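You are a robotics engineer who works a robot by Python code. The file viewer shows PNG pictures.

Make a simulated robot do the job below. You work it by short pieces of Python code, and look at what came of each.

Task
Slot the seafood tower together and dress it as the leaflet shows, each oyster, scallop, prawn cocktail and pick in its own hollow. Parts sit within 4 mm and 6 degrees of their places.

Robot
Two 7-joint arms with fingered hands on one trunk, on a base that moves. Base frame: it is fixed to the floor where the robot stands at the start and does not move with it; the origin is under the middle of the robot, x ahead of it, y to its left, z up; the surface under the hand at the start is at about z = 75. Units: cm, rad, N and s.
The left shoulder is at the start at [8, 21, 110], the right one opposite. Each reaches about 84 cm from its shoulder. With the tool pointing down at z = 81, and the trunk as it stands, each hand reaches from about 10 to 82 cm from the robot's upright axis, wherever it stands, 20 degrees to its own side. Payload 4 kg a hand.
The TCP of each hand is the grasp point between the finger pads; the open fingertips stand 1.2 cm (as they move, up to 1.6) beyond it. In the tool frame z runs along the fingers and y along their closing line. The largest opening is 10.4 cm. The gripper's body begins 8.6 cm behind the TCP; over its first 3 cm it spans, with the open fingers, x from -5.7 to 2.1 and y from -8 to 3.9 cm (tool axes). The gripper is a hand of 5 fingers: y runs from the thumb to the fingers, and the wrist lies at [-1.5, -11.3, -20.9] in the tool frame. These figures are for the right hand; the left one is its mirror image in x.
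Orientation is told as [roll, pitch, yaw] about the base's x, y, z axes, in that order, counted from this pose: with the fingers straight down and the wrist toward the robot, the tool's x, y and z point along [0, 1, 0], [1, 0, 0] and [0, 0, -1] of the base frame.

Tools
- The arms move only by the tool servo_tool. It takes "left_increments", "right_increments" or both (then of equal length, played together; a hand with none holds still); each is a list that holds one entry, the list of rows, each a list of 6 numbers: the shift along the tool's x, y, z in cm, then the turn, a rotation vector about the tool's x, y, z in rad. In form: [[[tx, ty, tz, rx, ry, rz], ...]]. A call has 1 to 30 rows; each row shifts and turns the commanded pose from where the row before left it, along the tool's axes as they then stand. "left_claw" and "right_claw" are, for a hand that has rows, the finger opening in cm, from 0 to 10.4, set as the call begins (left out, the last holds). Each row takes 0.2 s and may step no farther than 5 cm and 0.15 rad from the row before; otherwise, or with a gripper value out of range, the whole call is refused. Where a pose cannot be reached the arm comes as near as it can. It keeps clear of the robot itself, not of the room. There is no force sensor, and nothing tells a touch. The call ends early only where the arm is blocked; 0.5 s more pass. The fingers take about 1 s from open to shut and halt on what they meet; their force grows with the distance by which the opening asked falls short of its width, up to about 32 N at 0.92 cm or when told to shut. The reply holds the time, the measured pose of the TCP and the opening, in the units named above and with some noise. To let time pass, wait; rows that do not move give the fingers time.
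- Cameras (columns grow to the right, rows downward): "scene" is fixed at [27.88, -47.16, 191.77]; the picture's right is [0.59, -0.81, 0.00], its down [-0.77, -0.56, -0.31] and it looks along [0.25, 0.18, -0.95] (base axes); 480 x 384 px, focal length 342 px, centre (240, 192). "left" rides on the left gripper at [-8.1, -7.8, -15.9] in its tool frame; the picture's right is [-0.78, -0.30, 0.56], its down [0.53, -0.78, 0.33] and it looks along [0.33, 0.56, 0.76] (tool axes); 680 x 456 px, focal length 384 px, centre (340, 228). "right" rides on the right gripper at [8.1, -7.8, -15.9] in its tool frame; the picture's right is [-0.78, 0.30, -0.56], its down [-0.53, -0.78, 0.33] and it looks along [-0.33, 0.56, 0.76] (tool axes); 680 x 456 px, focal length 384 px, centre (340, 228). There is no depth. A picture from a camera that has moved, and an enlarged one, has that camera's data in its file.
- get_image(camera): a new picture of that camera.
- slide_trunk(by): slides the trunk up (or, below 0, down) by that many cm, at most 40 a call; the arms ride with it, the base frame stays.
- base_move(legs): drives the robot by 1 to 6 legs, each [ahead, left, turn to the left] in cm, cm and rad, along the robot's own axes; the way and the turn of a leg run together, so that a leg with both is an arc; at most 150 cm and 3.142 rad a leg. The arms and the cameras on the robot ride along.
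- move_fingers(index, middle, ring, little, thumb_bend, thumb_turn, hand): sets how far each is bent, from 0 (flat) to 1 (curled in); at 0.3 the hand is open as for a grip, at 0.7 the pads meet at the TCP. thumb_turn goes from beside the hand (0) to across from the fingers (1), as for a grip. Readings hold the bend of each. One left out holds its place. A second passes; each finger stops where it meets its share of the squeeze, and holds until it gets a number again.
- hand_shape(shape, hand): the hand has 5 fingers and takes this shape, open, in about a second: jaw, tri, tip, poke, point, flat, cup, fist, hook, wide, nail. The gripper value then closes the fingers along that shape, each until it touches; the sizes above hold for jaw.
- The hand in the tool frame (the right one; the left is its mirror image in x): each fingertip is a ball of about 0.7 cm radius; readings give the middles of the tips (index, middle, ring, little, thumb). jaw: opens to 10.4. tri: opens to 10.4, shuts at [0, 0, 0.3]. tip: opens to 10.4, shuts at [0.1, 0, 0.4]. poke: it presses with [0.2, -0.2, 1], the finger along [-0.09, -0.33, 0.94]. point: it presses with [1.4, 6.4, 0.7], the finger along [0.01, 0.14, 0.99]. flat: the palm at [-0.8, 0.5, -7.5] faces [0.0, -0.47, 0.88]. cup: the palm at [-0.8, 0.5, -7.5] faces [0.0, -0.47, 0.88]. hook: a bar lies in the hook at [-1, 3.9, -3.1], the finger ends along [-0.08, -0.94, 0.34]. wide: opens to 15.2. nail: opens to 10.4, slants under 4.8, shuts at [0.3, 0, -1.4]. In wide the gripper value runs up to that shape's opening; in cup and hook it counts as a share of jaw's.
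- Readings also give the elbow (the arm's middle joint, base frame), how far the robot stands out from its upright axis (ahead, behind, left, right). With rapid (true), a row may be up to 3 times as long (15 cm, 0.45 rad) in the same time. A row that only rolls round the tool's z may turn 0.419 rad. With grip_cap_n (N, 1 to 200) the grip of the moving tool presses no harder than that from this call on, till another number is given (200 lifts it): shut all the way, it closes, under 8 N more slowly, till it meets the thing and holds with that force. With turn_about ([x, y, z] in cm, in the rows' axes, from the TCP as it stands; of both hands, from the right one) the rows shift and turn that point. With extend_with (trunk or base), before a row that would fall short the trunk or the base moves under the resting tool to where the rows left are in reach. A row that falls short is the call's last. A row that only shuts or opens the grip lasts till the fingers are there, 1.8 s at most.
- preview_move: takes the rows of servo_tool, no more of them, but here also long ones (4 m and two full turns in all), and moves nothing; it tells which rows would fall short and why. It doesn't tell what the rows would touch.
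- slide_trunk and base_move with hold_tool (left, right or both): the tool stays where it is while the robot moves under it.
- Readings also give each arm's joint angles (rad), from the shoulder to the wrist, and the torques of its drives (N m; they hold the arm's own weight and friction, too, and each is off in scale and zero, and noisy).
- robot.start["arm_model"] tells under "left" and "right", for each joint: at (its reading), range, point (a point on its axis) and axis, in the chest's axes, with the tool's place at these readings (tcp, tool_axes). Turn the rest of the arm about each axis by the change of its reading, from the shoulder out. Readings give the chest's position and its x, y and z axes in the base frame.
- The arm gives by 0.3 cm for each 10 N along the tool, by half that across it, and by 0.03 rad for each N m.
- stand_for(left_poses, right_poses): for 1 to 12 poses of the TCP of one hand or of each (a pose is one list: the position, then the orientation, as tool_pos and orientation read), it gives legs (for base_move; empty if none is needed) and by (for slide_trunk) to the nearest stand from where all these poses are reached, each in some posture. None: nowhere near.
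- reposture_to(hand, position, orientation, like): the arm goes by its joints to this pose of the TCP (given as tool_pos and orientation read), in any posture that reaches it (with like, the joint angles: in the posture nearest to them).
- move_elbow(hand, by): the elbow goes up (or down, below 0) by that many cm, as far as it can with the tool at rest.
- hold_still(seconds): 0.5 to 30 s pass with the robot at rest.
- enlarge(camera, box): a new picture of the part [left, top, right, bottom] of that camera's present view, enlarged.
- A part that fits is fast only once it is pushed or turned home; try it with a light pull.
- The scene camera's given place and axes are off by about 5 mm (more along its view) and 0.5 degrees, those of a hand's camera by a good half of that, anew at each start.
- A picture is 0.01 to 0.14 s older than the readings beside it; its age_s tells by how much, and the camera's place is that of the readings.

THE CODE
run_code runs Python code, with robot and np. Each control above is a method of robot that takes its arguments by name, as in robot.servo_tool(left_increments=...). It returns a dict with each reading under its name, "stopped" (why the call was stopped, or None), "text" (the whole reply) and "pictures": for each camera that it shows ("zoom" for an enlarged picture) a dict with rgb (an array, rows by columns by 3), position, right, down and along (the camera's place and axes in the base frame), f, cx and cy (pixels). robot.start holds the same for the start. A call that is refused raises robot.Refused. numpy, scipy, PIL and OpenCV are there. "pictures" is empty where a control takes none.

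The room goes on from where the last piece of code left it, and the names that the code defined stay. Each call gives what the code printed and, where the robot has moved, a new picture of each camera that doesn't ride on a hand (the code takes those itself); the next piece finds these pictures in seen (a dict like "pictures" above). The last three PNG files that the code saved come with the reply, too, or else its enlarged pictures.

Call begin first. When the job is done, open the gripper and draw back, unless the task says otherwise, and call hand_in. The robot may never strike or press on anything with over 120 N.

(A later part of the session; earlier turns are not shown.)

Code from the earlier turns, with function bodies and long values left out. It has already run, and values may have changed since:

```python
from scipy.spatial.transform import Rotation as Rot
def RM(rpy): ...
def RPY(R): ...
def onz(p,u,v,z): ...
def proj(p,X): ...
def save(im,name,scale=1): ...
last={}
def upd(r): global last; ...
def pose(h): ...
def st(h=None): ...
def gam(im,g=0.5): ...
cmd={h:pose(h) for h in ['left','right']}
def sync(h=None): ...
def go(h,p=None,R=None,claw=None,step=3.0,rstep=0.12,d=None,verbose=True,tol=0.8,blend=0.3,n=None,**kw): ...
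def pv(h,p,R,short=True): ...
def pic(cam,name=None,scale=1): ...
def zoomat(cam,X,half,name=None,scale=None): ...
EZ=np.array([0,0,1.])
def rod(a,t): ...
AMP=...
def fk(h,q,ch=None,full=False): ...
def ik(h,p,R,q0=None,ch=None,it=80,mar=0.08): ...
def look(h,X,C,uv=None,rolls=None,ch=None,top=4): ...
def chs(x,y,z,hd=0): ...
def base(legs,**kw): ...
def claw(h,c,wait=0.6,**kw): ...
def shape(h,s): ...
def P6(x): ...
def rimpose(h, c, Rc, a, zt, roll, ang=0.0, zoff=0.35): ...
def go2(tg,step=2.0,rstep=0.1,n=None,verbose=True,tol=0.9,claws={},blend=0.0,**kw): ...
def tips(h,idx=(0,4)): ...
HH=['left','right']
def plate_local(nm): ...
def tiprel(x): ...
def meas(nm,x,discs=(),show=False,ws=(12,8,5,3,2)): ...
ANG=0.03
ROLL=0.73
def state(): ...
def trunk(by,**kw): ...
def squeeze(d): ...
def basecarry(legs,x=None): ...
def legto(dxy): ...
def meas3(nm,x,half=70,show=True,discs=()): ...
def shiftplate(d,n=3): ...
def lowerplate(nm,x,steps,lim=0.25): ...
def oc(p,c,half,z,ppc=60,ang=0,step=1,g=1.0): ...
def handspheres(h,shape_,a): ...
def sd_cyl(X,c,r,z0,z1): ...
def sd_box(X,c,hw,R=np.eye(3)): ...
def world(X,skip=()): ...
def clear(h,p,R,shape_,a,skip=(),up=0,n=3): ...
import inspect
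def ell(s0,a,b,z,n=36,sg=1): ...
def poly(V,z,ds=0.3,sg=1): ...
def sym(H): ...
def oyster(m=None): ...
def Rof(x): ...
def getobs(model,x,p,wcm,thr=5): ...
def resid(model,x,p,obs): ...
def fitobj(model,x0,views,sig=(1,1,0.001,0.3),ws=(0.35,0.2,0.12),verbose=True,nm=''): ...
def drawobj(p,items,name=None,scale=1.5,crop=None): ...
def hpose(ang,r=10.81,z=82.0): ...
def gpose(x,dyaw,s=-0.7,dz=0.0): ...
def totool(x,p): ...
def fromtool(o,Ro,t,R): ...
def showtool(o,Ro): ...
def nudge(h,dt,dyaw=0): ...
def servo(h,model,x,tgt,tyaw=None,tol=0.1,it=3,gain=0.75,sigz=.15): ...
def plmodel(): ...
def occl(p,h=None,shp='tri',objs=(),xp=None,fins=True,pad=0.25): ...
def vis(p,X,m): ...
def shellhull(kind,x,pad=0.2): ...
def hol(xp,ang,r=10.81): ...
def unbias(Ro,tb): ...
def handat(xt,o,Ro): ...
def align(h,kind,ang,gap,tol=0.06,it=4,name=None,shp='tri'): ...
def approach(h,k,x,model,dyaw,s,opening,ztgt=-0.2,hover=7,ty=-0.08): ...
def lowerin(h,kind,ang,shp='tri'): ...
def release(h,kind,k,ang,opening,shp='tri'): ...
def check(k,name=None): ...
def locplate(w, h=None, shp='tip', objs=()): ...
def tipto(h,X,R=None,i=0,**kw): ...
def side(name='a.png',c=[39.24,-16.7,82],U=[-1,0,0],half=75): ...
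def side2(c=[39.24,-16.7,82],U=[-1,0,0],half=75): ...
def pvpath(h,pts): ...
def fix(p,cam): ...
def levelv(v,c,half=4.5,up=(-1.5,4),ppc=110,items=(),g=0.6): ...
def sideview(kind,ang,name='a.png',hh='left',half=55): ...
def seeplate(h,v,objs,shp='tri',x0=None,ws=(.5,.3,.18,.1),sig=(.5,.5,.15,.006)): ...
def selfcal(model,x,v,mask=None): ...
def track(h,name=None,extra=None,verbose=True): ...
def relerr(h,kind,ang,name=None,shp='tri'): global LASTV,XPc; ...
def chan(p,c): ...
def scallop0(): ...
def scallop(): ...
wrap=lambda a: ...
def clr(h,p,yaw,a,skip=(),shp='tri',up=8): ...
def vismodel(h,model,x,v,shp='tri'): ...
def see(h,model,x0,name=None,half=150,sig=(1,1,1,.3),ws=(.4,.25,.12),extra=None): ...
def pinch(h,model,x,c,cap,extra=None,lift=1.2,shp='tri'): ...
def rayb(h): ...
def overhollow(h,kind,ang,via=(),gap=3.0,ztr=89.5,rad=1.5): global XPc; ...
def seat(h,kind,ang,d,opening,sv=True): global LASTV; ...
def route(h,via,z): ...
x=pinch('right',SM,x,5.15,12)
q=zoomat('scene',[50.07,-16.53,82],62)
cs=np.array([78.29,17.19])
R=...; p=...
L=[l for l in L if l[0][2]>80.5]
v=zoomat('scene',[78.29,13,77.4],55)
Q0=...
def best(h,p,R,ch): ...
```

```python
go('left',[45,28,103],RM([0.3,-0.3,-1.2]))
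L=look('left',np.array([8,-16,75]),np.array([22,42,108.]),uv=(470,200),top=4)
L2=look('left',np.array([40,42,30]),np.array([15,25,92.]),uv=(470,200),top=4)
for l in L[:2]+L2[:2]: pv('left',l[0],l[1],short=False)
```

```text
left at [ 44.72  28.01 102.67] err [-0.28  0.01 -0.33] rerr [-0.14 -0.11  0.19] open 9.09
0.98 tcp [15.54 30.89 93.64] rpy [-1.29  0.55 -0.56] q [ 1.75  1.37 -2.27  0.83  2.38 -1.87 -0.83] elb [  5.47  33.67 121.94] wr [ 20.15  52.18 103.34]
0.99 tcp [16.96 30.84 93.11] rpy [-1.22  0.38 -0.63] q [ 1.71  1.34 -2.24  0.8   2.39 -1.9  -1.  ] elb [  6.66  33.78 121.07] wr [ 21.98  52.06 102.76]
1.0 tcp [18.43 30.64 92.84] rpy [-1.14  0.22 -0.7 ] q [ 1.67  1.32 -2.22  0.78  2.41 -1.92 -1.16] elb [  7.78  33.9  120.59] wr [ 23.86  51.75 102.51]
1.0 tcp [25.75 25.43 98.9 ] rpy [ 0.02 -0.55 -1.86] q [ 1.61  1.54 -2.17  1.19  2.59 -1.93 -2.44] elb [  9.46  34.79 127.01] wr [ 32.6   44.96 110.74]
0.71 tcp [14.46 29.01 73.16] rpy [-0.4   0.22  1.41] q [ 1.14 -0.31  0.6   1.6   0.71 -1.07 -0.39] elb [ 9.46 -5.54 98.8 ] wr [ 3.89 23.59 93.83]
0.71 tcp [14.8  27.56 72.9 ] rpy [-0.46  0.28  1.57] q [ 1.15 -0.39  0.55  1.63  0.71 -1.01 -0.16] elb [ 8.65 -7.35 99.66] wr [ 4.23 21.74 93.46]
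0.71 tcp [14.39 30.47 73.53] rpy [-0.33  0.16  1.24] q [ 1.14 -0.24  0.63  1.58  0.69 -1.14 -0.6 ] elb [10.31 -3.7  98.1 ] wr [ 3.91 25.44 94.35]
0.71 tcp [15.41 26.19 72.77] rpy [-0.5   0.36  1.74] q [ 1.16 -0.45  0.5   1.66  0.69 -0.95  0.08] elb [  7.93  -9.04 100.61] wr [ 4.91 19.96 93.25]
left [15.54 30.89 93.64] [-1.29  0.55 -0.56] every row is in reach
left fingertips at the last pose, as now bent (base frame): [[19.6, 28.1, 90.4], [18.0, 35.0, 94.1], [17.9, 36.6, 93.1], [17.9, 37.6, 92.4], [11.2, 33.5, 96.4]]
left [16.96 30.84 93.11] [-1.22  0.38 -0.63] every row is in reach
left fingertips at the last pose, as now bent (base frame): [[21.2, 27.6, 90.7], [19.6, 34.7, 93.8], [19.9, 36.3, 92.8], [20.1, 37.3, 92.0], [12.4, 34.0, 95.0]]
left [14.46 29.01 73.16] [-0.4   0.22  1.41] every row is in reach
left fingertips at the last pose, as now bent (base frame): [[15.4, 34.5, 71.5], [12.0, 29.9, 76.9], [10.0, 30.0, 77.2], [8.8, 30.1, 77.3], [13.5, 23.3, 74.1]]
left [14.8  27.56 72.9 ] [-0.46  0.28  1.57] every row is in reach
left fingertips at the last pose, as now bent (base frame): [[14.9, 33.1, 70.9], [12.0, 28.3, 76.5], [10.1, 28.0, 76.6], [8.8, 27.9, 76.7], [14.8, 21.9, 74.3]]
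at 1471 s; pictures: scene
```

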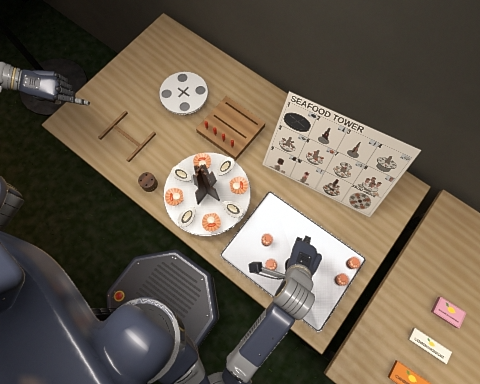

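```python
go('left',[24,30,100],RM([-0.3,-0.1,-0.9]))
go('left',L[0][0]+[2,0,1],L[0][1]); PT=pic('left','a.png',1.5)
go('left',[18,30,88],RM([-0.4,0.1,0.3]))
go('left',L2[0][0]+[0,0,4],L2[0][1]); PL=pic('left'); save(gam(PL['rgb'],0.5),'b.png',1.5); print(PT['position'],PL['position'])
```

```text
left at [ 30.76  29.55 100.79] err [ 6.76 -0.45  0.79] rerr [  2.05 -10.94  -3.13] open 9.09
time_s: 1474.5
left_tool_pos: [30.76, 29.55, 100.79]
left_orientation: [-0.123, -0.184, -0.98]
left_opening: 9.09
left_shape: tip
left_bend: [0.31, 0.93, 0.95, 0.96, 0.35, 0.97]
left_fingertips: [[-0.08, 5.74, 0.11], [0.83, -0.32, -4.67], [2.48, -0.76, -5.59], [3.58, -0.74, -6.28], [0.0, -5.95, 0.16]]
left_joint angles: [1.864, 0.909, -1.031, 1.454, 1.705, -2.005, -1.339]
left_joint torques: [-2.71, 12.17, 1.86, 2.51, 0.95, 0.28, -0.28]
left_elbow: [4.36, 25.97, 107.65]
left hand out of reach, approached as far as the arm can: row 6 (row 6: joint 1, 6 at its end (1 is at the shoulder); short by 1.6 cm and 0.035 rad)
right_tool_pos: [45.94, -51.89, 94.65]
right_orientation: [-0.002, -0.003, 0.178]
right_opening: 7.0
right_shape: tri
right_bend: [0.43, 0.43, 0.95, 0.96, 0.43, 0.99]
right_fingertips: [[0.8, 4.22, 0.37], [-0.86, 4.17, 0.38], [-2.55, -0.74, -5.49], [-3.59, -0.82, -6.32], [-0.05, -4.36, 0.33]]
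right_joint angles: [1.812, 0.677, -1.452, 1.963, 0.878, -1.312, -0.23]
right_joint torques: [0.96, 5.79, 3.25, 4.95, 0.09, 0.91, -0.06]
right_elbow: [7.34, -55.0, 103.12]
left joints allow a turn about the tool's z of: [1.745, 0.0]
trunk travel left (down, up): [-64.2, 19.8]
robot x, y, heading: [5.0, -16.8, 0.011]
stands out: [47.5, 27.0, 66.2, 45.8]
chest position: [5.33, -16.38, 126.84]
chest axes: [[0.9999, 0.0138, -0.0011], [-0.0138, 0.9999, -0.0004], [0.0011, 0.0004, 1.0]]
Traceback (most recent call last):
  File "code189", line 1, in <module>
    go('left',[24,30,100],RM([-0.3,-0.1,-0.9]))
    ~~^^^^^^^^^^^^^^^^^^^^^^^^^^^^^^^^^^^^^^^^^
  File "code14", line 26, in go
    sync(h); print(r['text']); raise Short('%s stopped=%s err=%s'%(h,r['stopped'],e))
                               ^^^^^^^^^^^^^^^^^^^^^^^^^^^^^^^^^^^^^^^^^^^^^^^^^^^^^^
Short: left stopped=None err=[ 6.76 -0.45  0.79]
at 1475 s; pictures: scene
```

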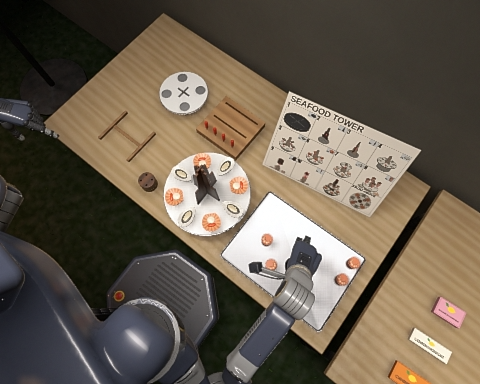

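```python
pic('left','c.png',1.5)
if pv('left',L[0][0]+[2,0,1],L[0][1]):
    go('left',L[0][0]+[2,0,1],L[0][1]); PT=pic('left'); save(gam(PT['rgb'],0.6),'a.png',1.5); print(PT['position'])
if pv('left',L2[0][0]+[0,0,4],L2[0][1]):
    go('left',L2[0][0]+[0,0,4],L2[0][1]); PL=pic('left'); save(gam(PL['rgb'],0.5),'b.png',1.5); print(PL['position'])
```

```text
left [17.54 30.89 94.64] [-1.29  0.55 -0.56] left hand would fall short: row 1, 3 (row 1: joint 1, 6 at its end (1 is at the shoulder); short by 0.7 cm and 0.052 rad; another posture of the arm reaches the last pose; with extend_with the robot looks for a place from which the rows are in reach)
left fingertips at the last pose, as now bent (base frame): [[21.6, 28.0, 91.5], [20.0, 34.8, 95.2], [19.9, 36.5, 94.2], [19.9, 37.5, 93.5], [13.2, 33.4, 97.6]]
left [14.46 29.01 77.16] [-0.4   0.22  1.41] left hand would fall short: row 1, 2, 3, 4, 5, 6, 7 (row 1: joint 1, 6 at its end (1 is at the shoulder); short by 1.5 cm and 0.122 rad; another posture of the arm reaches the last pose; with extend_with the robot looks for a place from which the rows are in reach)
left fingertips at the last pose, as now bent (base frame): [[15.5, 34.5, 75.6], [12.0, 29.8, 81.0], [10.1, 29.9, 81.2], [8.8, 30.0, 81.4], [13.6, 23.2, 78.2]]
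at 1478 s; pictures: scene, c.png
```

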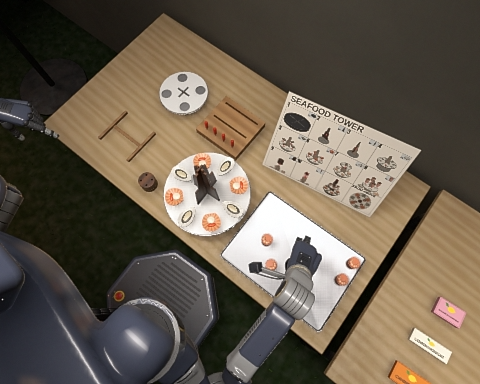

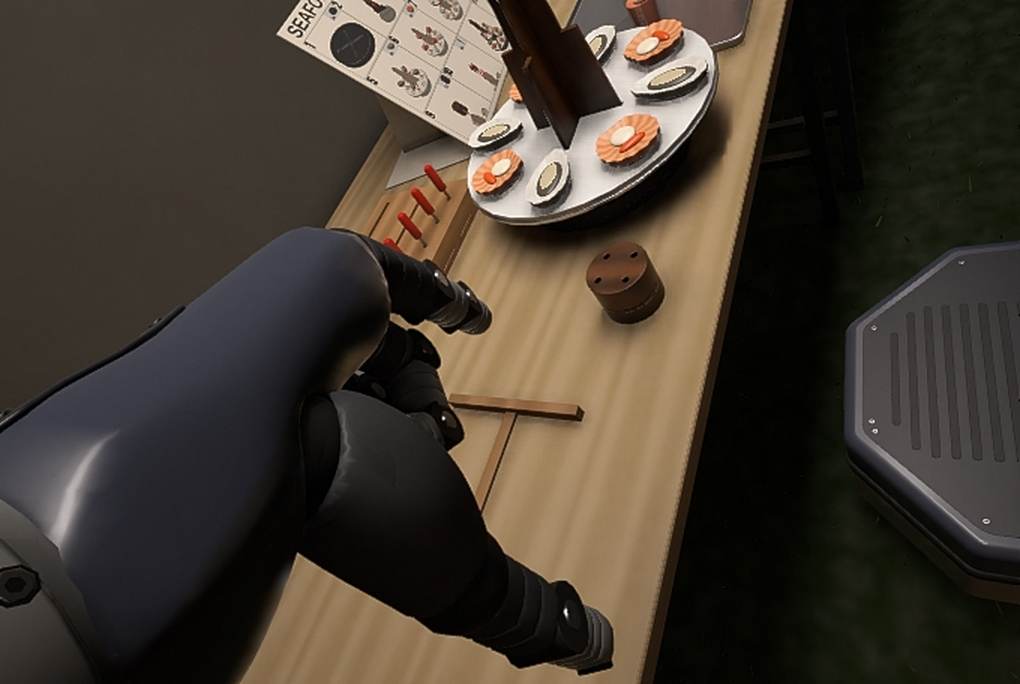

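```python
base([[-15,0,0]]); dl=np.array([-15,0,0])
r=upd(robot.reposture_to(hand='left',position=list(L2[0][0]+dl+[0,0,6]),orientation=list(RPY(L2[0][1])),like=list(L2[0][2]))); sync('left'); st('left')
PL=pic('left'); save(gam(PL['rgb'],0.45),'b.png',1.5); print(PL['position'])
```

```text
base [-10.09, -17.07, 0.016] [-9.84, -16.62, 126.71]
left pos [-0.57, 28.91, 79.25] rpy [-0.397, 0.216, 1.409] open 9.09 q [1.148, -0.314, 0.635, 1.799, 0.67, -1.255, -0.283] elb [-5.26, -6.36, 98.61]
[ 0.04 24.89 98.09]
at 1486 s; pictures: scene, b.png
```

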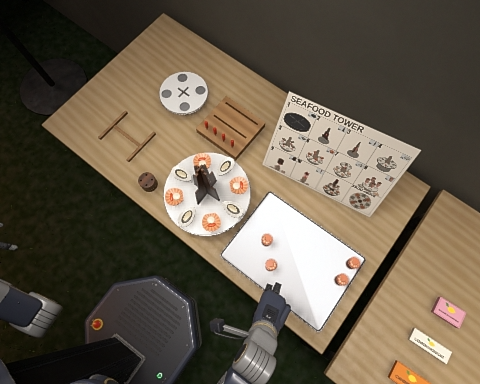

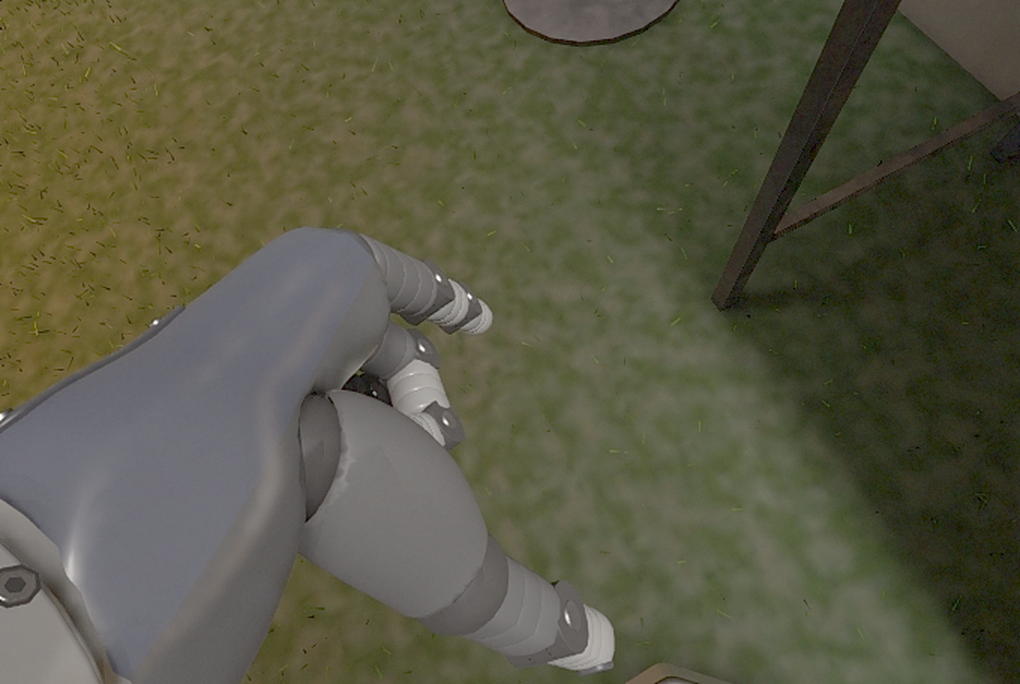

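```python
print(onz(PL,722/1.5,309/1.5,0),onz(PL,712/1.5,299/1.5,0),onz(PL,735/1.5,302/1.5,0))
s=pic('scene')
for uv in [(155,277),(183,292),(201,350),(188,378),(113,282),(85,312)]: print([onz(s,*uv,z)[:2]-[-10.09,-17.07] for z in (20,28)])
L=look('left',np.array([-8,-16,85]),np.array([12,45,105.]),uv=(470,200),top=3)
p,R,q=L[0]
r=upd(robot.reposture_to(hand='left',position=list(p),orientation=list(RPY(R)),like=list(q))); sync('left')
PT=pic('left'); save(gam(PT['rgb'],0.6),'a.png',1.5); print(PT['position'])
```

```text
[40.62 48.9   0.  ] [40.32 51.4   0.  ] [43.28 48.81  0.  ]
[array([23.41, 11.94]), array([24.07,  9.97])]
[array([25.92, -3.6 ]), array([26.46, -4.83])]
[array([ 10.8 , -26.32]), array([ 12.04, -26.49])]
[array([ -1.67, -28.62]), array([  0.16, -28.69])]
[array([ 9.64, 27.02]), array([10.94, 24.36])]
[array([-8.38, 28.45]), array([-6.24, 25.72])]
Traceback (most recent call last):
  File "code192", line 5, in <module>
    p,R,q=L[0]
          ~^^^
IndexError: list index out of range
at 1488 s; pictures: none, as the robot has not moved
```

```python
ROLL=0.73; AG={'left':np.radians(-38),'right':np.radians(-57)}
BP=np.array([15.5,25.5,-0.55]); ch=chs(BP[0],BP[1],112,BP[2]); SOL={}
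for h in HH:
    p,R=rimpose(h,cs,11.2,5.9,75.85,ROLL,AG[h],0.17); r=best(h,p,R,ch); SOL[h]=r[0]; print(h,p,r[0].round(2),round(r[2],2),r[3][3].round(0),[t for t in clear(h,p,R,'tip',5.9,skip=('small',),up=6,n=3)])
b=last['robot x, y, heading']
for h,loc_ in (('left',[42,24,100]),('right',[40,-18,100])):
    R=rod(EZ,b[2]-BP[2])@rimpose(h,cs,11.2,5.9,75.85,ROLL,AG[h],0.17)[1]; p=np.array([b[0],b[1],0])+rod(EZ,b[2])@np.array(loc_,float)+[-6,0,0]
    q=ik(h,p,R,SOL[h])[0]; print(h,q.round(2))
    if h=='left': upd(robot.reposture_to(hand=h,position=list(p),orientation=list(RPY(R)),like=list(q))); sync(h)
    else: go(h,p,R)
shape('right','tip'); claw('right',10.4,0.5); claw('left',10.4,0.5); st()
```

```text
left [84.22 24.78 75.98] [ 0.92  0.97 -0.96  0.64  1.7  -1.2  -0.52] 0.6 [55. 50. 94.] [(-0.3, 'table'), (17.57, 'rack'), (37.98, 'big')]
right [70.21 11.94 75.98] [-0.33  0.55 -0.73  1.25 -0.33 -1.01  1.89] 0.63 [25. -1. 86.] [(-0.3, 'table'), (2.15, 'rack'), (9.46, 'big')]
left [ 1.54  0.18 -0.8   2.01  1.13 -1.84 -0.1 ]
right [ 0.19 -0.53  0.29  2.45  0.72 -1.18  0.31]
right at [ 24.48 -34.48  99.97] err [ 0.29 -0.05 -0.03] rerr [-0.01  0.26 -0.35] open 7.0
right open 9.38 [0.32, 0.93, 0.95, 0.96, 0.35, 0.97] [[0.14, 5.46, 0.25], [-0.97, -0.3, -4.64], [-2.55, -0.74, -5.49], [-3.59, -0.82, -6.32], [-0.06, -5.92, 0.09]]
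left open 9.09 [0.31, 0.93, 0.95, 0.96, 0.35, 0.97] [[-0.08, 5.74, 0.11], [0.83, -0.32, -4.67], [2.48, -0.76, -5.59], [3.58, -0.74, -6.28], [0.0, -5.95, 0.16]]
left pos [25.45, 7.65, 99.96] rpy [-0.731, 0.0, -0.093] open 9.09 q [1.477, 0.164, -0.719, 2.012, 1.124, -1.864, -0.103] elb [-3.2, 8.12, 96.97]
right pos [24.51, -34.5, 99.94] rpy [0.727, 0.004, -0.432] open 9.47 q [1.517, -0.661, -0.607, 2.454, 0.539, -1.618, -0.26] elb [-3.92, -17.95, 103.93]
at 1499 s; pictures: scene
```

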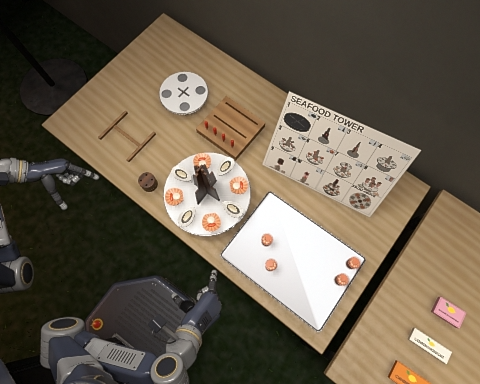

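```python
base(legto([0,42.3]))
b=last['robot x, y, heading']; base(legto(BP[:2]-b[:2]))
b=last['robot x, y, heading']; base([[0,0,BP[2]-b[2]]])
st(); print(last['trunk travel left (down, up)'] if 'trunk travel left (down, up)' in last else '')
TG={h:rimpose(h,cs,11.6,5.9,75.85,ROLL,AG[h],0.17) for h in HH}
dz=last['chest position'][2]-112; print(dz)
for h in HH: pv(h,TG[h][0]+[0,0,dz+2],TG[h][1],short=False)
```

```text
base [-10.02, 25.02, 0.032] [-9.85, 25.13, 126.76]
base [16.08, 25.18, 0.026] [16.46, 25.49, 126.77]
base [15.97, 25.37, -0.548] [16.24, 25.27, 126.78]
left pos [58.85, 27.01, 100.0] rpy [-0.728, 0.002, -0.659] open 9.09 q [1.477, 0.164, -0.719, 2.014, 1.122, -1.864, -0.103] elb [34.99, 42.62, 96.9]
right pos [35.48, -8.1, 99.9] rpy [0.73, 0.004, -0.996] open 9.54 q [1.517, -0.663, -0.606, 2.454, 0.541, -1.62, -0.26] elb [20.16, 21.06, 104.45]
[-64.3, 19.7]
14.780000000000001
left [84.51 25.15 92.76] [-0.73  0.   -0.66] every row is in reach
left fingertips at the last pose, as now bent (base frame): [[89.0, 21.5, 92.6], [86.5, 28.3, 95.7], [87.4, 30.0, 95.3], [88.1, 31.0, 95.0], [79.8, 28.7, 92.7]]
right [69.82 11.69 92.76] [ 0.73 -0.   -0.99] every row is in reach
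right fingertips at the last pose, as now bent (base frame): [[73.1, 7.2, 92.7], [66.4, 10.1, 95.8], [64.7, 9.4, 95.3], [63.6, 8.8, 95.1], [66.5, 16.9, 92.8]]
at 1509 s; pictures: scene
```

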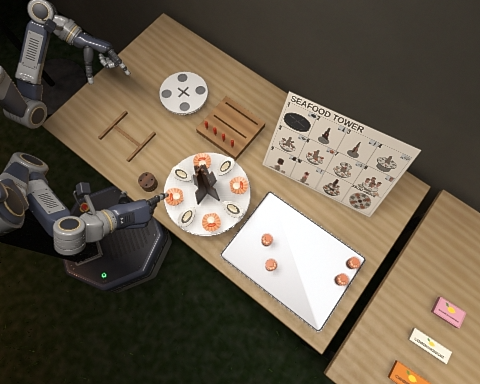

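```python
go('left',TG['left'][0]+[0,0,dz+2],TG['left'][1])
go('right',[46,6,98],TG['right'][1]); go('right',TG['right'][0]+[0,0,dz+2],TG['right'][1]); st()
trunk(-9)
x=np.array([78.29,17.19,77.41,0,0,-0.044]); x=meas('small',x,show=True); st()
```

```text
left at [84.55 25.18 92.86] err [0.04 0.03 0.1 ] rerr [-0.18  0.14  0.18] open 9.09
right at [40.89 -0.79 98.83] err [-5.11 -6.79  0.83] rerr [ 0.16  0.17 -0.07] open 9.54
time_s: 1514.7
left_tool_pos: [84.53, 25.22, 92.88]
left_orientation: [-0.73, -0.001, -0.659]
left_opening: 9.09
left_shape: tip
left_bend: [0.31, 0.93, 0.95, 0.96, 0.35, 0.97]
left_fingertips: [[-0.08, 5.74, 0.11], [0.83, -0.32, -4.67], [2.48, -0.76, -5.59], [3.58, -0.74, -6.28], [0.0, -5.95, 0.16]]
left_joint angles: [0.876, 0.892, -0.618, 0.75, 1.388, -1.339, -0.454]
left_joint torques: [-2.2, 14.87, 0.61, 4.59, 1.03, 0.33, -0.39]
left_elbow: [54.72, 47.54, 106.72]
right_tool_pos: [40.89, -0.79, 98.83]
right_orientation: [0.729, 0.004, -0.996]
right_opening: 9.54
right_shape: tip
right_bend: [0.31, 0.93, 0.95, 0.96, 0.35, 0.97]
right_fingertips: [[0.01, 5.72, 0.28], [-0.97, -0.3, -4.64], [-2.55, -0.74, -5.49], [-3.59, -0.82, -6.32], [-0.06, -5.92, 0.09]]
right_joint angles: [1.316, -1.134, -0.717, 2.443, 0.281, -1.171, -0.433]
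right_joint torques: [0.86, -6.86, -2.38, 5.6, 0.97, 0.3, -0.09]
right_elbow: [18.73, 30.47, 115.45]
right hand out of reach, approached as far as the arm can: row 4 (row 4: the arm would meet the robot's body; short by 2.7 cm and 0.0 rad)
right joints allow a turn about the tool's z of: [0.0, 0.0]
trunk travel left (down, up): [-64.3, 19.7]
robot x, y, heading: [15.97, 25.37, -0.548]
stands out: [65.1, 27.0, 57.9, 29.0]
chest position: [16.31, 25.35, 126.69]
chest axes: [[0.8528, -0.5223, -0.0017], [0.5223, 0.8528, -0.0013], [0.0022, 0.0002, 1.0]]
Traceback (most recent call last):
  File "code195", line 2, in <module>
    go('right',[46,6,98],TG['right'][1]); go('right',TG['right'][0]+[0,0,dz+2],TG['right'][1]); st()
    ~~^^^^^^^^^^^^^^^^^^^^^^^^^^^^^^^^^^
  File "code14", line 26, in go
    sync(h); print(r['text']); raise Short('%s stopped=%s err=%s'%(h,r['stopped'],e))
                               ^^^^^^^^^^^^^^^^^^^^^^^^^^^^^^^^^^^^^^^^^^^^^^^^^^^^^^
Short: right stopped=None err=[-5.11 -6.79  0.83]
at 1515 s; pictures: scene
```

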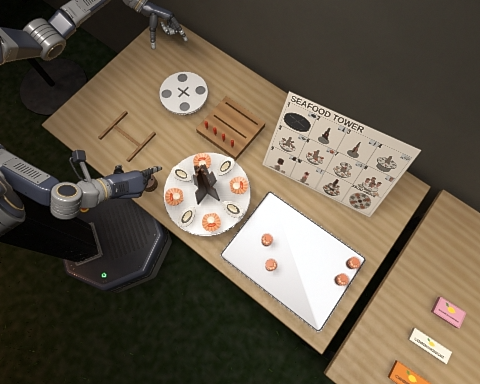

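```python
go('right',[33,-12,99]); st('right')
upd(robot.move_elbow(hand='right',by=-20)); sync('right'); st('right')
p=pose('right')[0]; q=ik('right',p,TG['right'][1],[0.3,0.6,-0.8,1.9,0.3,-1.3,1.0]); print(q[0].round(2),q[1],q[2],q[3][3])
pvpath('right',[([48,2,97],TG['right'][1]),(TG['right'][0]+[0,0,dz+2],TG['right'][1])])
```

```text
right at [ 32.85 -11.86  98.96] err [-0.15  0.14 -0.04] rerr [-0.05 -0.03  0.11] open 9.54
right pos [32.85, -11.86, 98.96] rpy [0.729, 0.003, -0.994] open 9.54 q [1.52, -0.433, -0.489, 2.36, 0.716, -1.7, -0.192] elb [17.93, 16.28, 100.17]
right pos [32.83, -11.85, 99.06] rpy [0.729, 0.001, -0.995] open 9.54 q [1.283, -0.393, -0.316, 2.361, 0.763, -1.628, -0.115] elb [14.73, 16.19, 99.72]
[ 0.33 -0.39  0.43  2.35  0.9  -1.38  0.12] 5.914870083552227e-16 0.8269858288455003 [ 4.37 14.36 99.83]
every row is in reach
right fingertips at the last pose, as now bent (base frame): [[73.0, 7.0, 92.6], [66.3, 9.9, 95.7], [64.7, 9.3, 95.2], [63.6, 8.6, 95.0], [66.5, 16.7, 92.7]]
at 1520 s; pictures: scene
```

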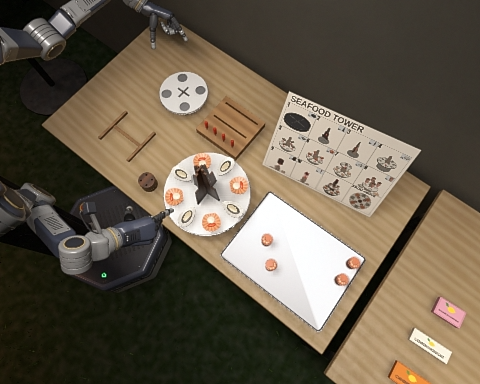

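```python
go('right',[48,2,97],TG['right'][1]); st('right'); go('right',TG['right'][0]+[0,0,dz+2],TG['right'][1]); st('right')
for i in range(2):
    upd(robot.move_elbow(hand='right',by=(-20 if last['right_joint angles'][1]<-0.3 else 8))); st('right')
sync('right')
```

```text
right at [47.86  2.28 96.9 ] err [-0.14  0.28 -0.1 ] rerr [-0.05  0.18 -0.01] open 9.54
right pos [47.86, 2.28, 96.9] rpy [0.727, 0.001, -0.995] open 9.54 q [0.298, -0.377, -0.682, 2.234, -0.234, -0.993, 0.96] elb [2.77, 11.61, 99.6]
right at [70.14 11.54 92.72] err [ 0.32 -0.15 -0.04] rerr [ 0.06  0.11 -0.01] open 9.54
right pos [70.14, 11.54, 92.72] rpy [0.729, 0.002, -0.995] open 9.54 q [-0.197, 0.614, -0.948, 1.337, -0.241, -1.105, 1.951] elb [26.82, -3.69, 101.59]
right pos [70.17, 11.56, 92.68] rpy [0.73, -0.001, -0.994] open 9.54 q [-0.031, 0.983, -1.567, 1.337, 0.068, -1.138, 2.382] elb [32.31, -10.6, 109.9]
right pos [70.16, 11.57, 92.67] rpy [0.729, 0.004, -0.997] open 9.54 q [-0.075, 1.23, -1.876, 1.332, 0.267, -1.091, 2.663] elb [36.25, -11.27, 117.54]
at 1530 s; pictures: scene
```

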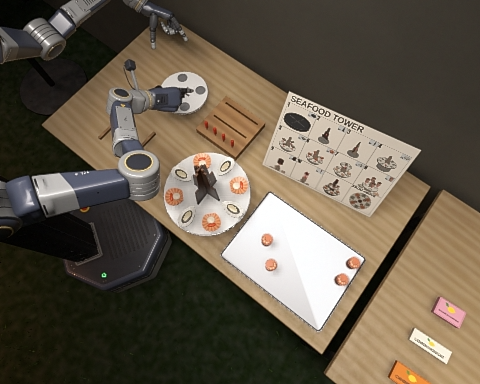

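```python
upd(robot.move_elbow(hand='right',by=-7)); sync('right'); st('right')
trunk(-10)
x=np.array([78.29,17.19,77.41,0,0,-0.044]); x=meas('small',x,show=True); st()
```

```text
right pos [70.14, 11.41, 92.7] rpy [0.731, -0.004, -0.995] open 9.54 q [-0.031, 0.981, -1.573, 1.333, 0.059, -1.133, 2.389] elb [32.82, -11.02, 110.36]
small [78.26 17.15 77.29] rot [ 0.1  -0.01 -2.41] ['107/134', '123/137'] [[0.0, 0.03, -0.0, -0.01, 0.0, -0.03], [-0.0, -0.03, 0.0, 0.01, -0.0, 0.02]]
  tips r [11.57 11.73 11.34 11.38] z [5.63 5.54 5.17 5.21]
left pos [84.47, 25.23, 82.96] rpy [-0.729, 0.001, -0.658] open 9.09 q [0.885, 0.892, -0.634, 0.754, 1.4, -1.335, -0.454] elb [54.61, 47.53, 96.55]
right pos [70.1, 11.6, 82.62] rpy [0.732, -0.003, -0.995] open 9.54 q [-0.031, 0.979, -1.573, 1.332, 0.056, -1.133, 2.389] elb [32.5, -10.6, 100.07]
at 1536 s; pictures: scene, a.png, b.png
```

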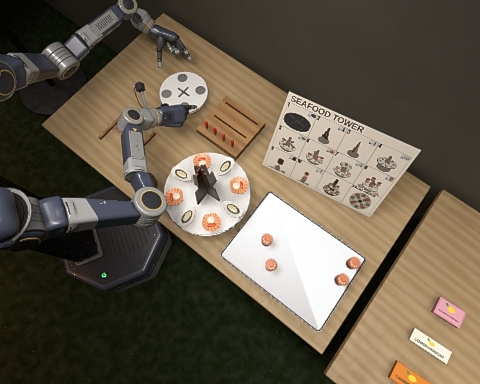

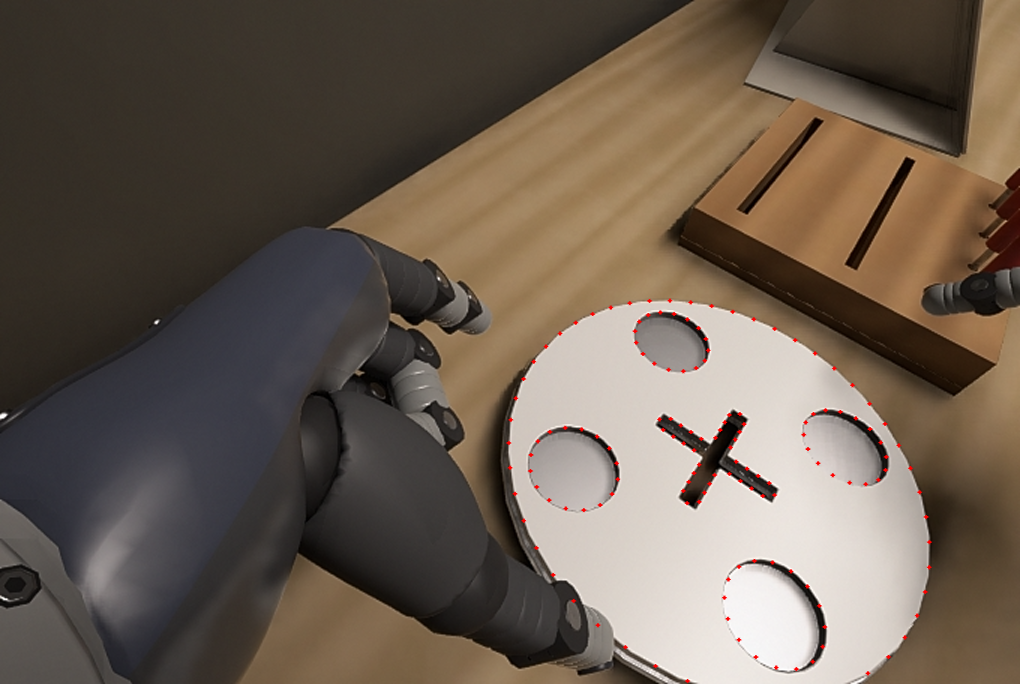

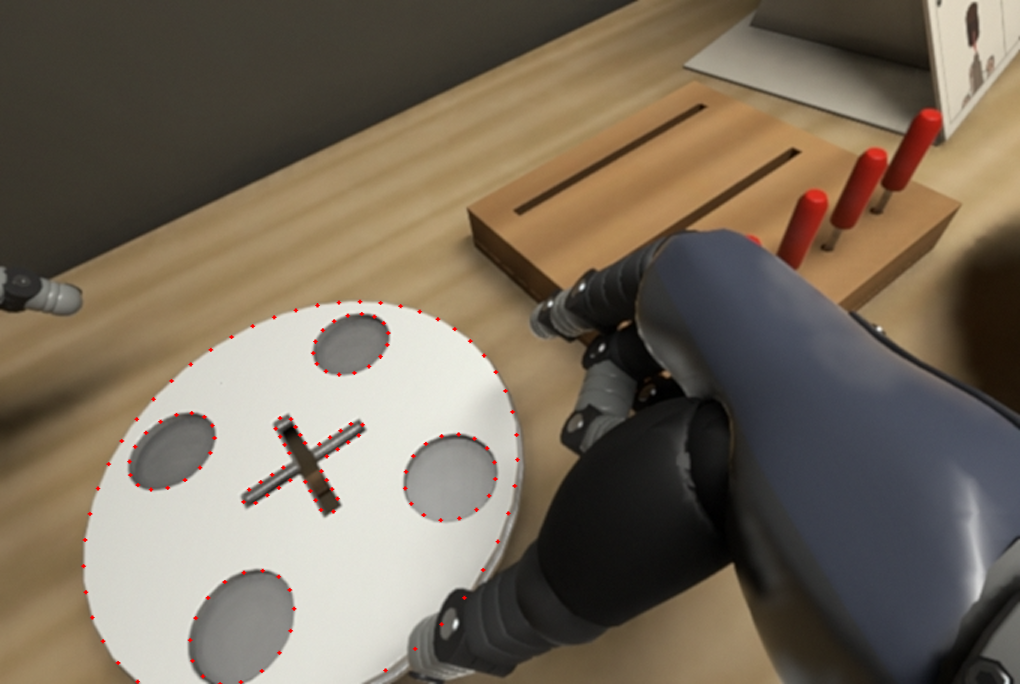

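```python
def rimfix(x,Rc,zrel,g=0.9):
    tg={}
    for h in HH:
        p,R=rimpose(h,x[:2],Rc,5.87,x[2]+zrel,ROLL,AG[h],0.17); t,Rm=pose(h)
        tg[h]=(cmd[h][0]+g*(p-t),Rot.from_rotvec(0.6*Rot.from_matrix(R@Rm.T).as_rotvec()).as_matrix()@cmd[h][1])
    go2(tg,n=3,verbose=False,tol=1.6); upd(robot.hold_still(seconds=0.5))
rimfix(x,11.2,5.3); x=meas('small',x)
trunk(-4.5); x=meas('small',x,show=True)
print(clear('right',*pose('right'),'tip',5.9,skip=('small',)))
t,Q=P6(x); L=np.vstack([(tips(h)-t)@Q for h in HH]); print(L.round(2))
```

```text
small [78.3  17.11 77.29] rot [ 0.04 -0.   -2.41] ['108/134', '124/139'] [[-0.0, -0.08, 0.01, -0.01, 0.0, -0.02], [0.0, 0.08, -0.01, 0.01, 0.0, 0.04]]
  tips r [11.23 11.46 11.17 11.35] z [5.19 5.11 5.28 5.34]
small [78.26 17.2  77.34] rot [ 0.06 -0.1  -2.41] ['116/142', '126/143'] [[0.04, -0.01, 0.01, 0.01, 0.02, -0.01], [-0.04, 0.01, -0.01, -0.01, -0.02, 0.03]]
  tips r [11.16 11.4  11.12 11.36] z [0.75 0.67 0.76 0.82]
[(1.99, 'table'), (2.77, 'rack'), (9.37, 'big')]
[[ 10.21   4.5    0.75]
 [  0.75  11.37   0.67]
 [ -4.44 -10.2    0.76]
 [-11.33  -0.81   0.82]]
at 1543 s; pictures: scene, a.png, b.png
```

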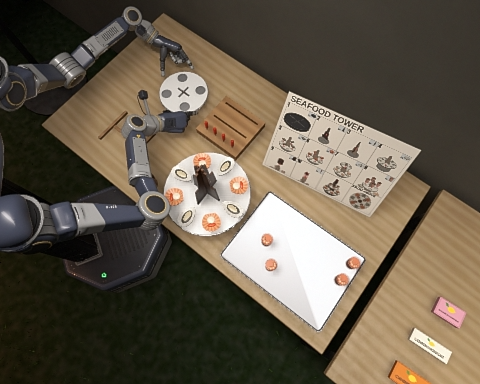

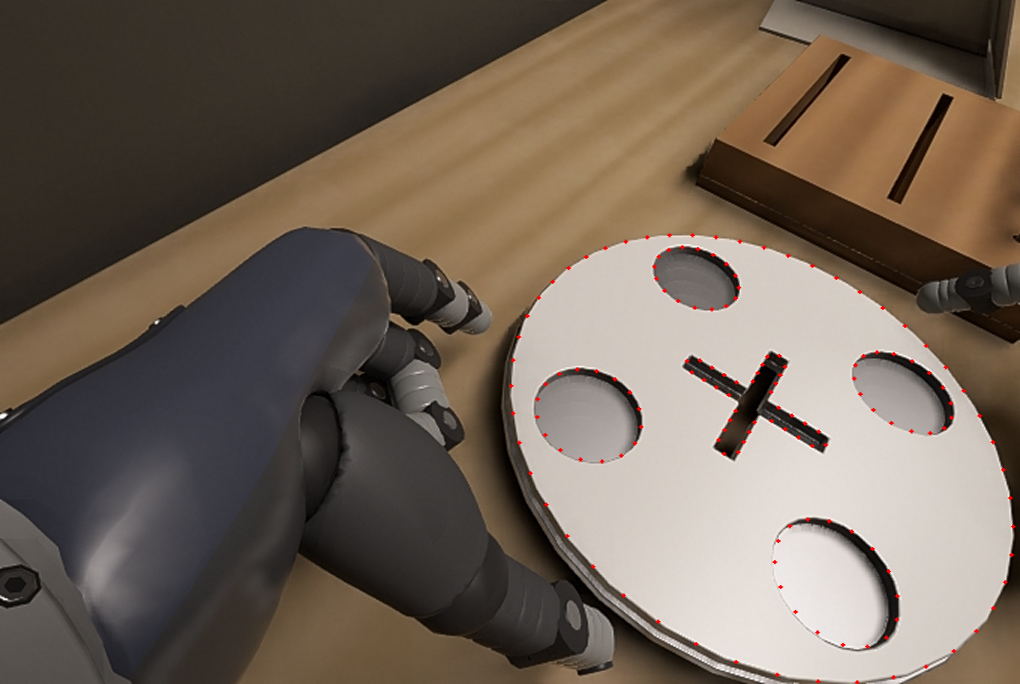

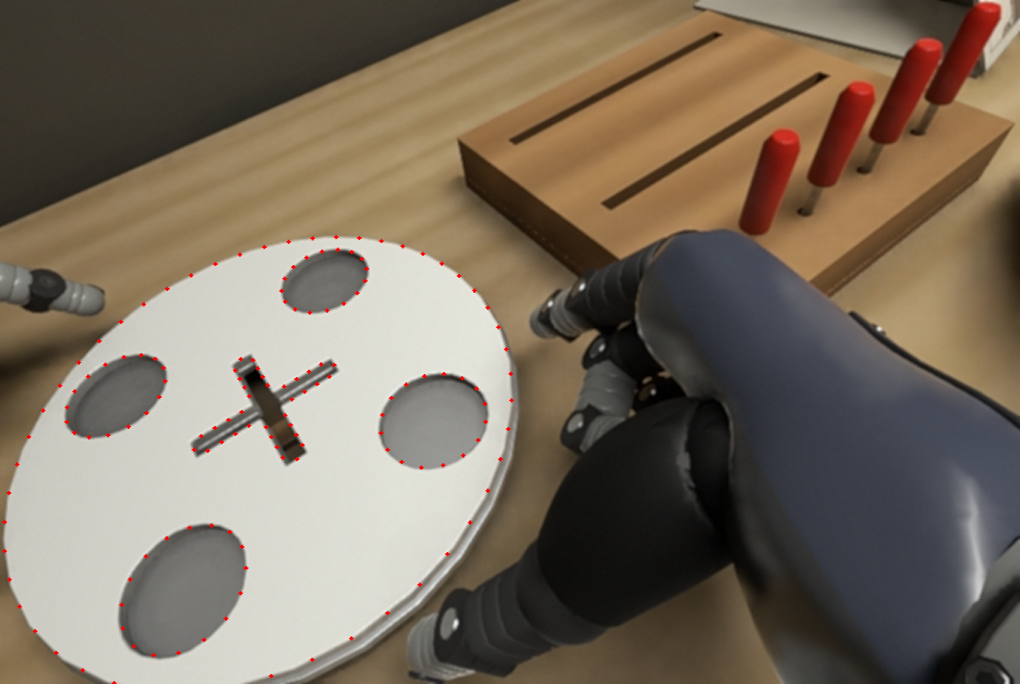

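```python
print(v['cam'])
save(oc(v,[69.5,17.2],4,75.6,ppc=100,step=1,g=0.5),'a.png')
z=zoomat('right',[69.2,17.4,75.6],90); save(gam(z['rgb'],0.5),'b.png',1.5)
z=zoomat('left',[78.3,17.2,76],110); save(gam(z['rgb'],0.5),'c.png',1.5)
print(proj(pic('right'),[69.2,17.4,75.6])*1.5)
```

```text
scene
[399.84 616.3 ]
at 1546 s; pictures: a.png, b.png, c.png
```

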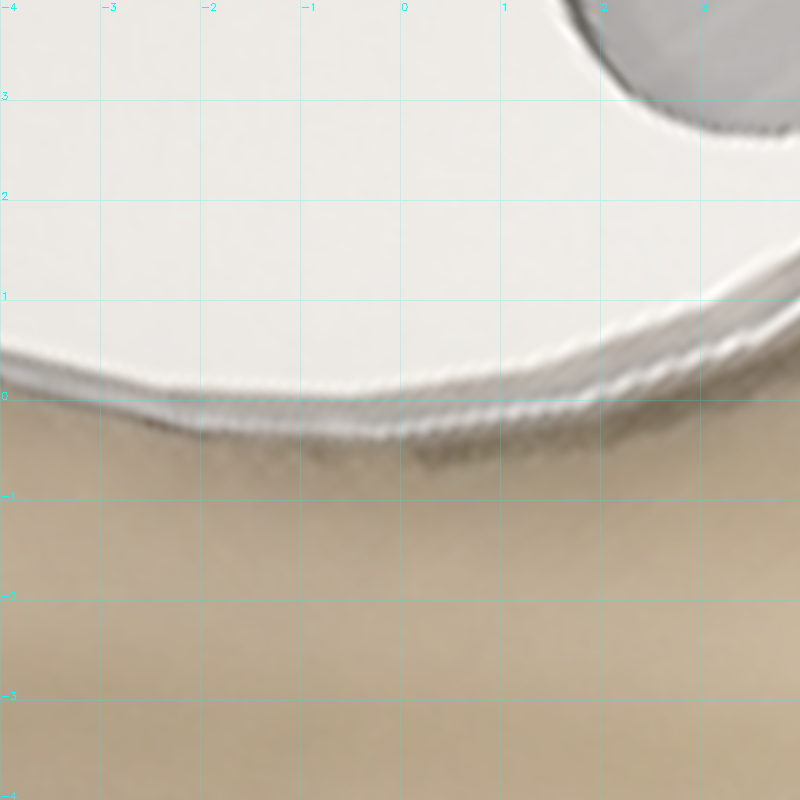

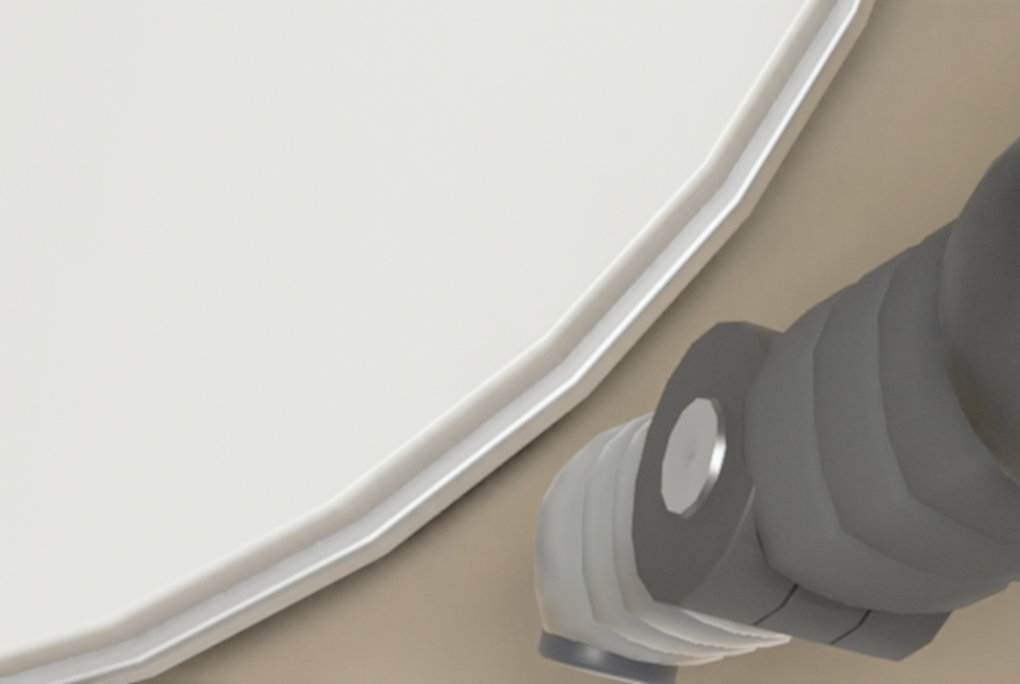

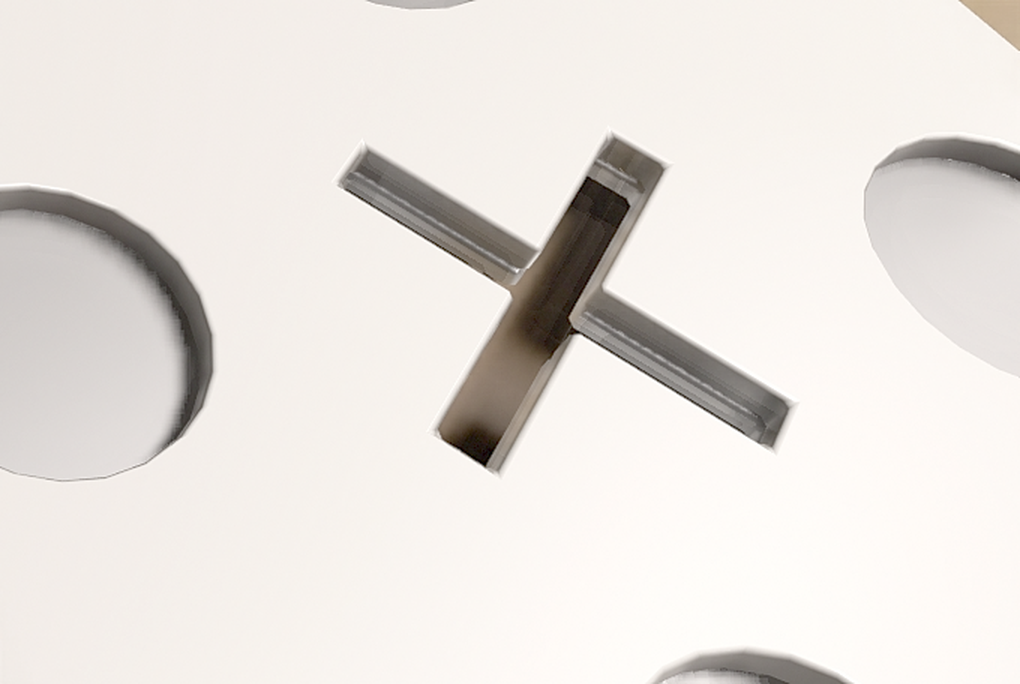

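```python
trunk(-2.25); upd(robot.hold_still(seconds=0.5)); x=meas('small',x)
rimfix(x,10.45,-1.5); x=meas('small',x)
tq0={h:np.array(last[h+'_joint torques']) for h in HH}
rimfix(x,10.1,-1.5,g=0.8); x=meas('small',x,show=True); state()
```

```text
small [78.26 17.1  77.34] rot [ 0.04 -0.08 -2.53] ['96/133', '116/138'] [[-0.02, -0.02, 0.03, -0.01, 0.0, -0.01], [0.02, 0.02, -0.03, 0.0, 0.01, 0.01]]
  tips r [11.21 11.36 11.16 11.44] z [-1.57 -1.55 -1.43 -1.37]
small [78.26 17.05 77.25] rot [ 0.12 -0.13 -2.32] ['105/135', '115/137'] [[0.05, 0.0, -0.01, 0.02, -0.0, -0.0], [-0.05, -0.0, 0.01, -0.01, -0.0, 0.02]]
  tips r [10.25 10.38 10.32 10.62] z [-1.44 -1.46 -1.55 -1.39]
small [78.27 17.04 77.4 ] rot [ 0.11 -0.09 -2.35] ['99/132', '115/136'] [[0.08, 0.0, -0.01, 0.03, -0.0, 0.01], [-0.08, -0.0, 0.01, -0.02, 0.0, 0.01]]
  tips r [10.09 10.   10.   10.19] z [-1.4  -1.38 -1.62 -1.55]
  left err [-0.15  0.06  0.11] [-0.1   0.38 -0.13] tips [-0.08  5.74  0.11 -0.09 -5.57  0.09] z [76.02 76.04] F [-5.7  -1.49  1.2   0.05 -0.98  1.27]
  right err [-0.01  0.08  0.04] [ 0.2  -0.05  0.08] tips [ 0.01  5.72  0.28 -0.06 -5.92  0.09] z [75.75 75.84] F [ 0.09  0.23  0.03 -0.03  0.09 -0.02]
at 1556 s; pictures: scene, a.png, b.png
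```

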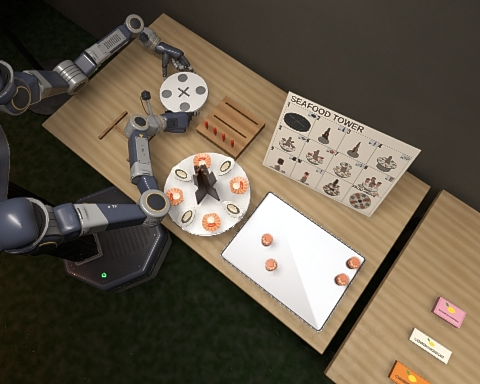

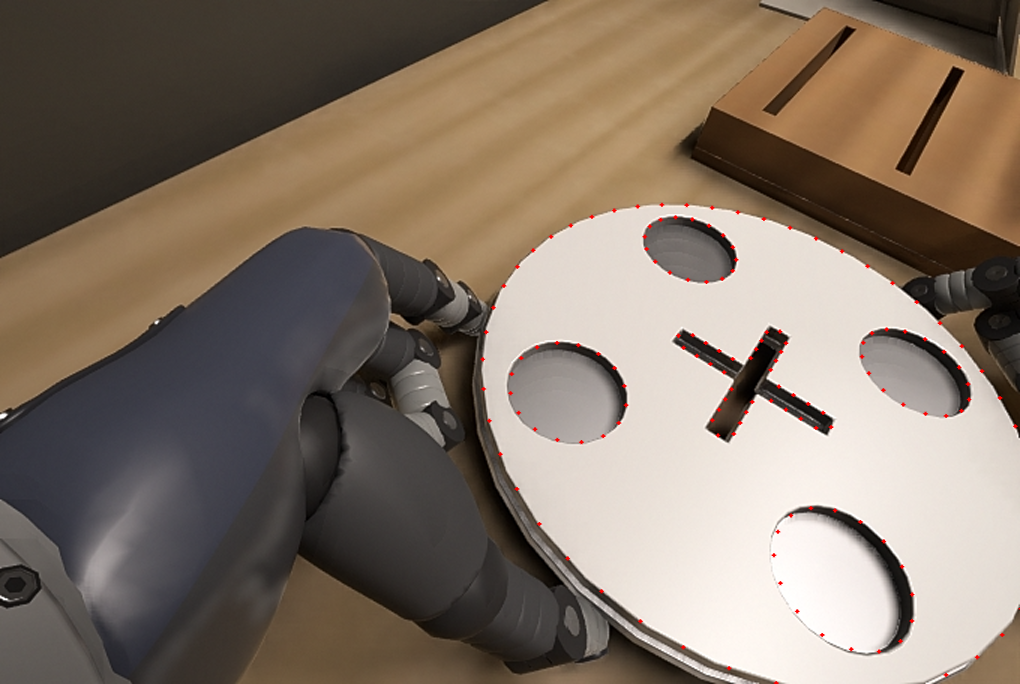

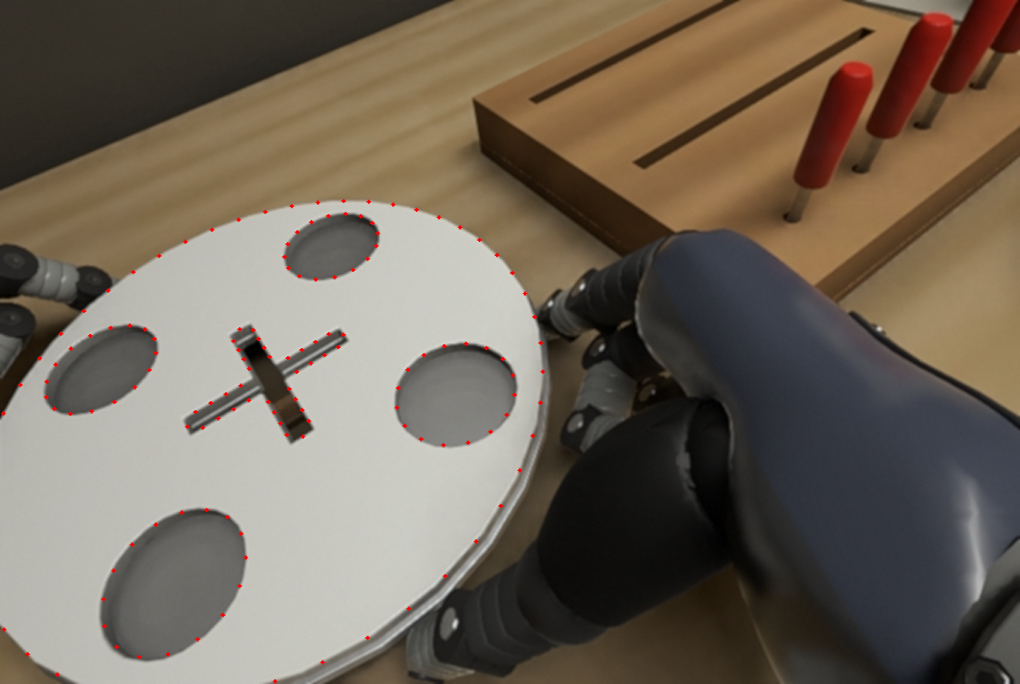

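```python
print(last['left_bend'],last['left_opening'])
upd(robot.hold_still(seconds=1)); print(last['left_bend'],last['left_opening'],last['left_fingertips'])
z=zoomat('left',tips('left')[1],90); save(gam(z['rgb'],0.5),'a.png',1.5)
z=zoomat('scene',tips('left')[1],40); save(gam(z['rgb'],0.7),'b.png',2)
z=zoomat('left',tips('left')[0],90); save(gam(z['rgb'],0.5),'c.png',1.5)
state()
```

```text
[0.31, 0.93, 0.95, 0.96, 0.38, 0.98] 8.75
[0.31, 0.93, 0.95, 0.96, 0.37, 0.98] 8.86 [[-0.08, 5.74, 0.11], [0.83, -0.32, -4.67], [2.48, -0.76, -5.59], [3.58, -0.74, -6.28], [-0.08, -5.65, 0.21]]
  left err [-0.16  0.03  0.08] [-0.19  0.16 -0.02] tips [-0.08  5.74  0.11 -0.08 -5.65  0.21] z [76.02 75.9 ] F [-0.74  0.09  1.74 -0.1  -0.12  0.22]
  right err [-0.06  0.1   0.08] [ 0.32 -0.04  0.19] tips [-0.06  5.83  0.2   0.11 -5.57  0.26] z [75.8  75.88] F [ 2.19 -0.22 -1.53 -0.15  0.14 -0.12]
at 1562 s; pictures: scene, a.png, b.png, c.png
```

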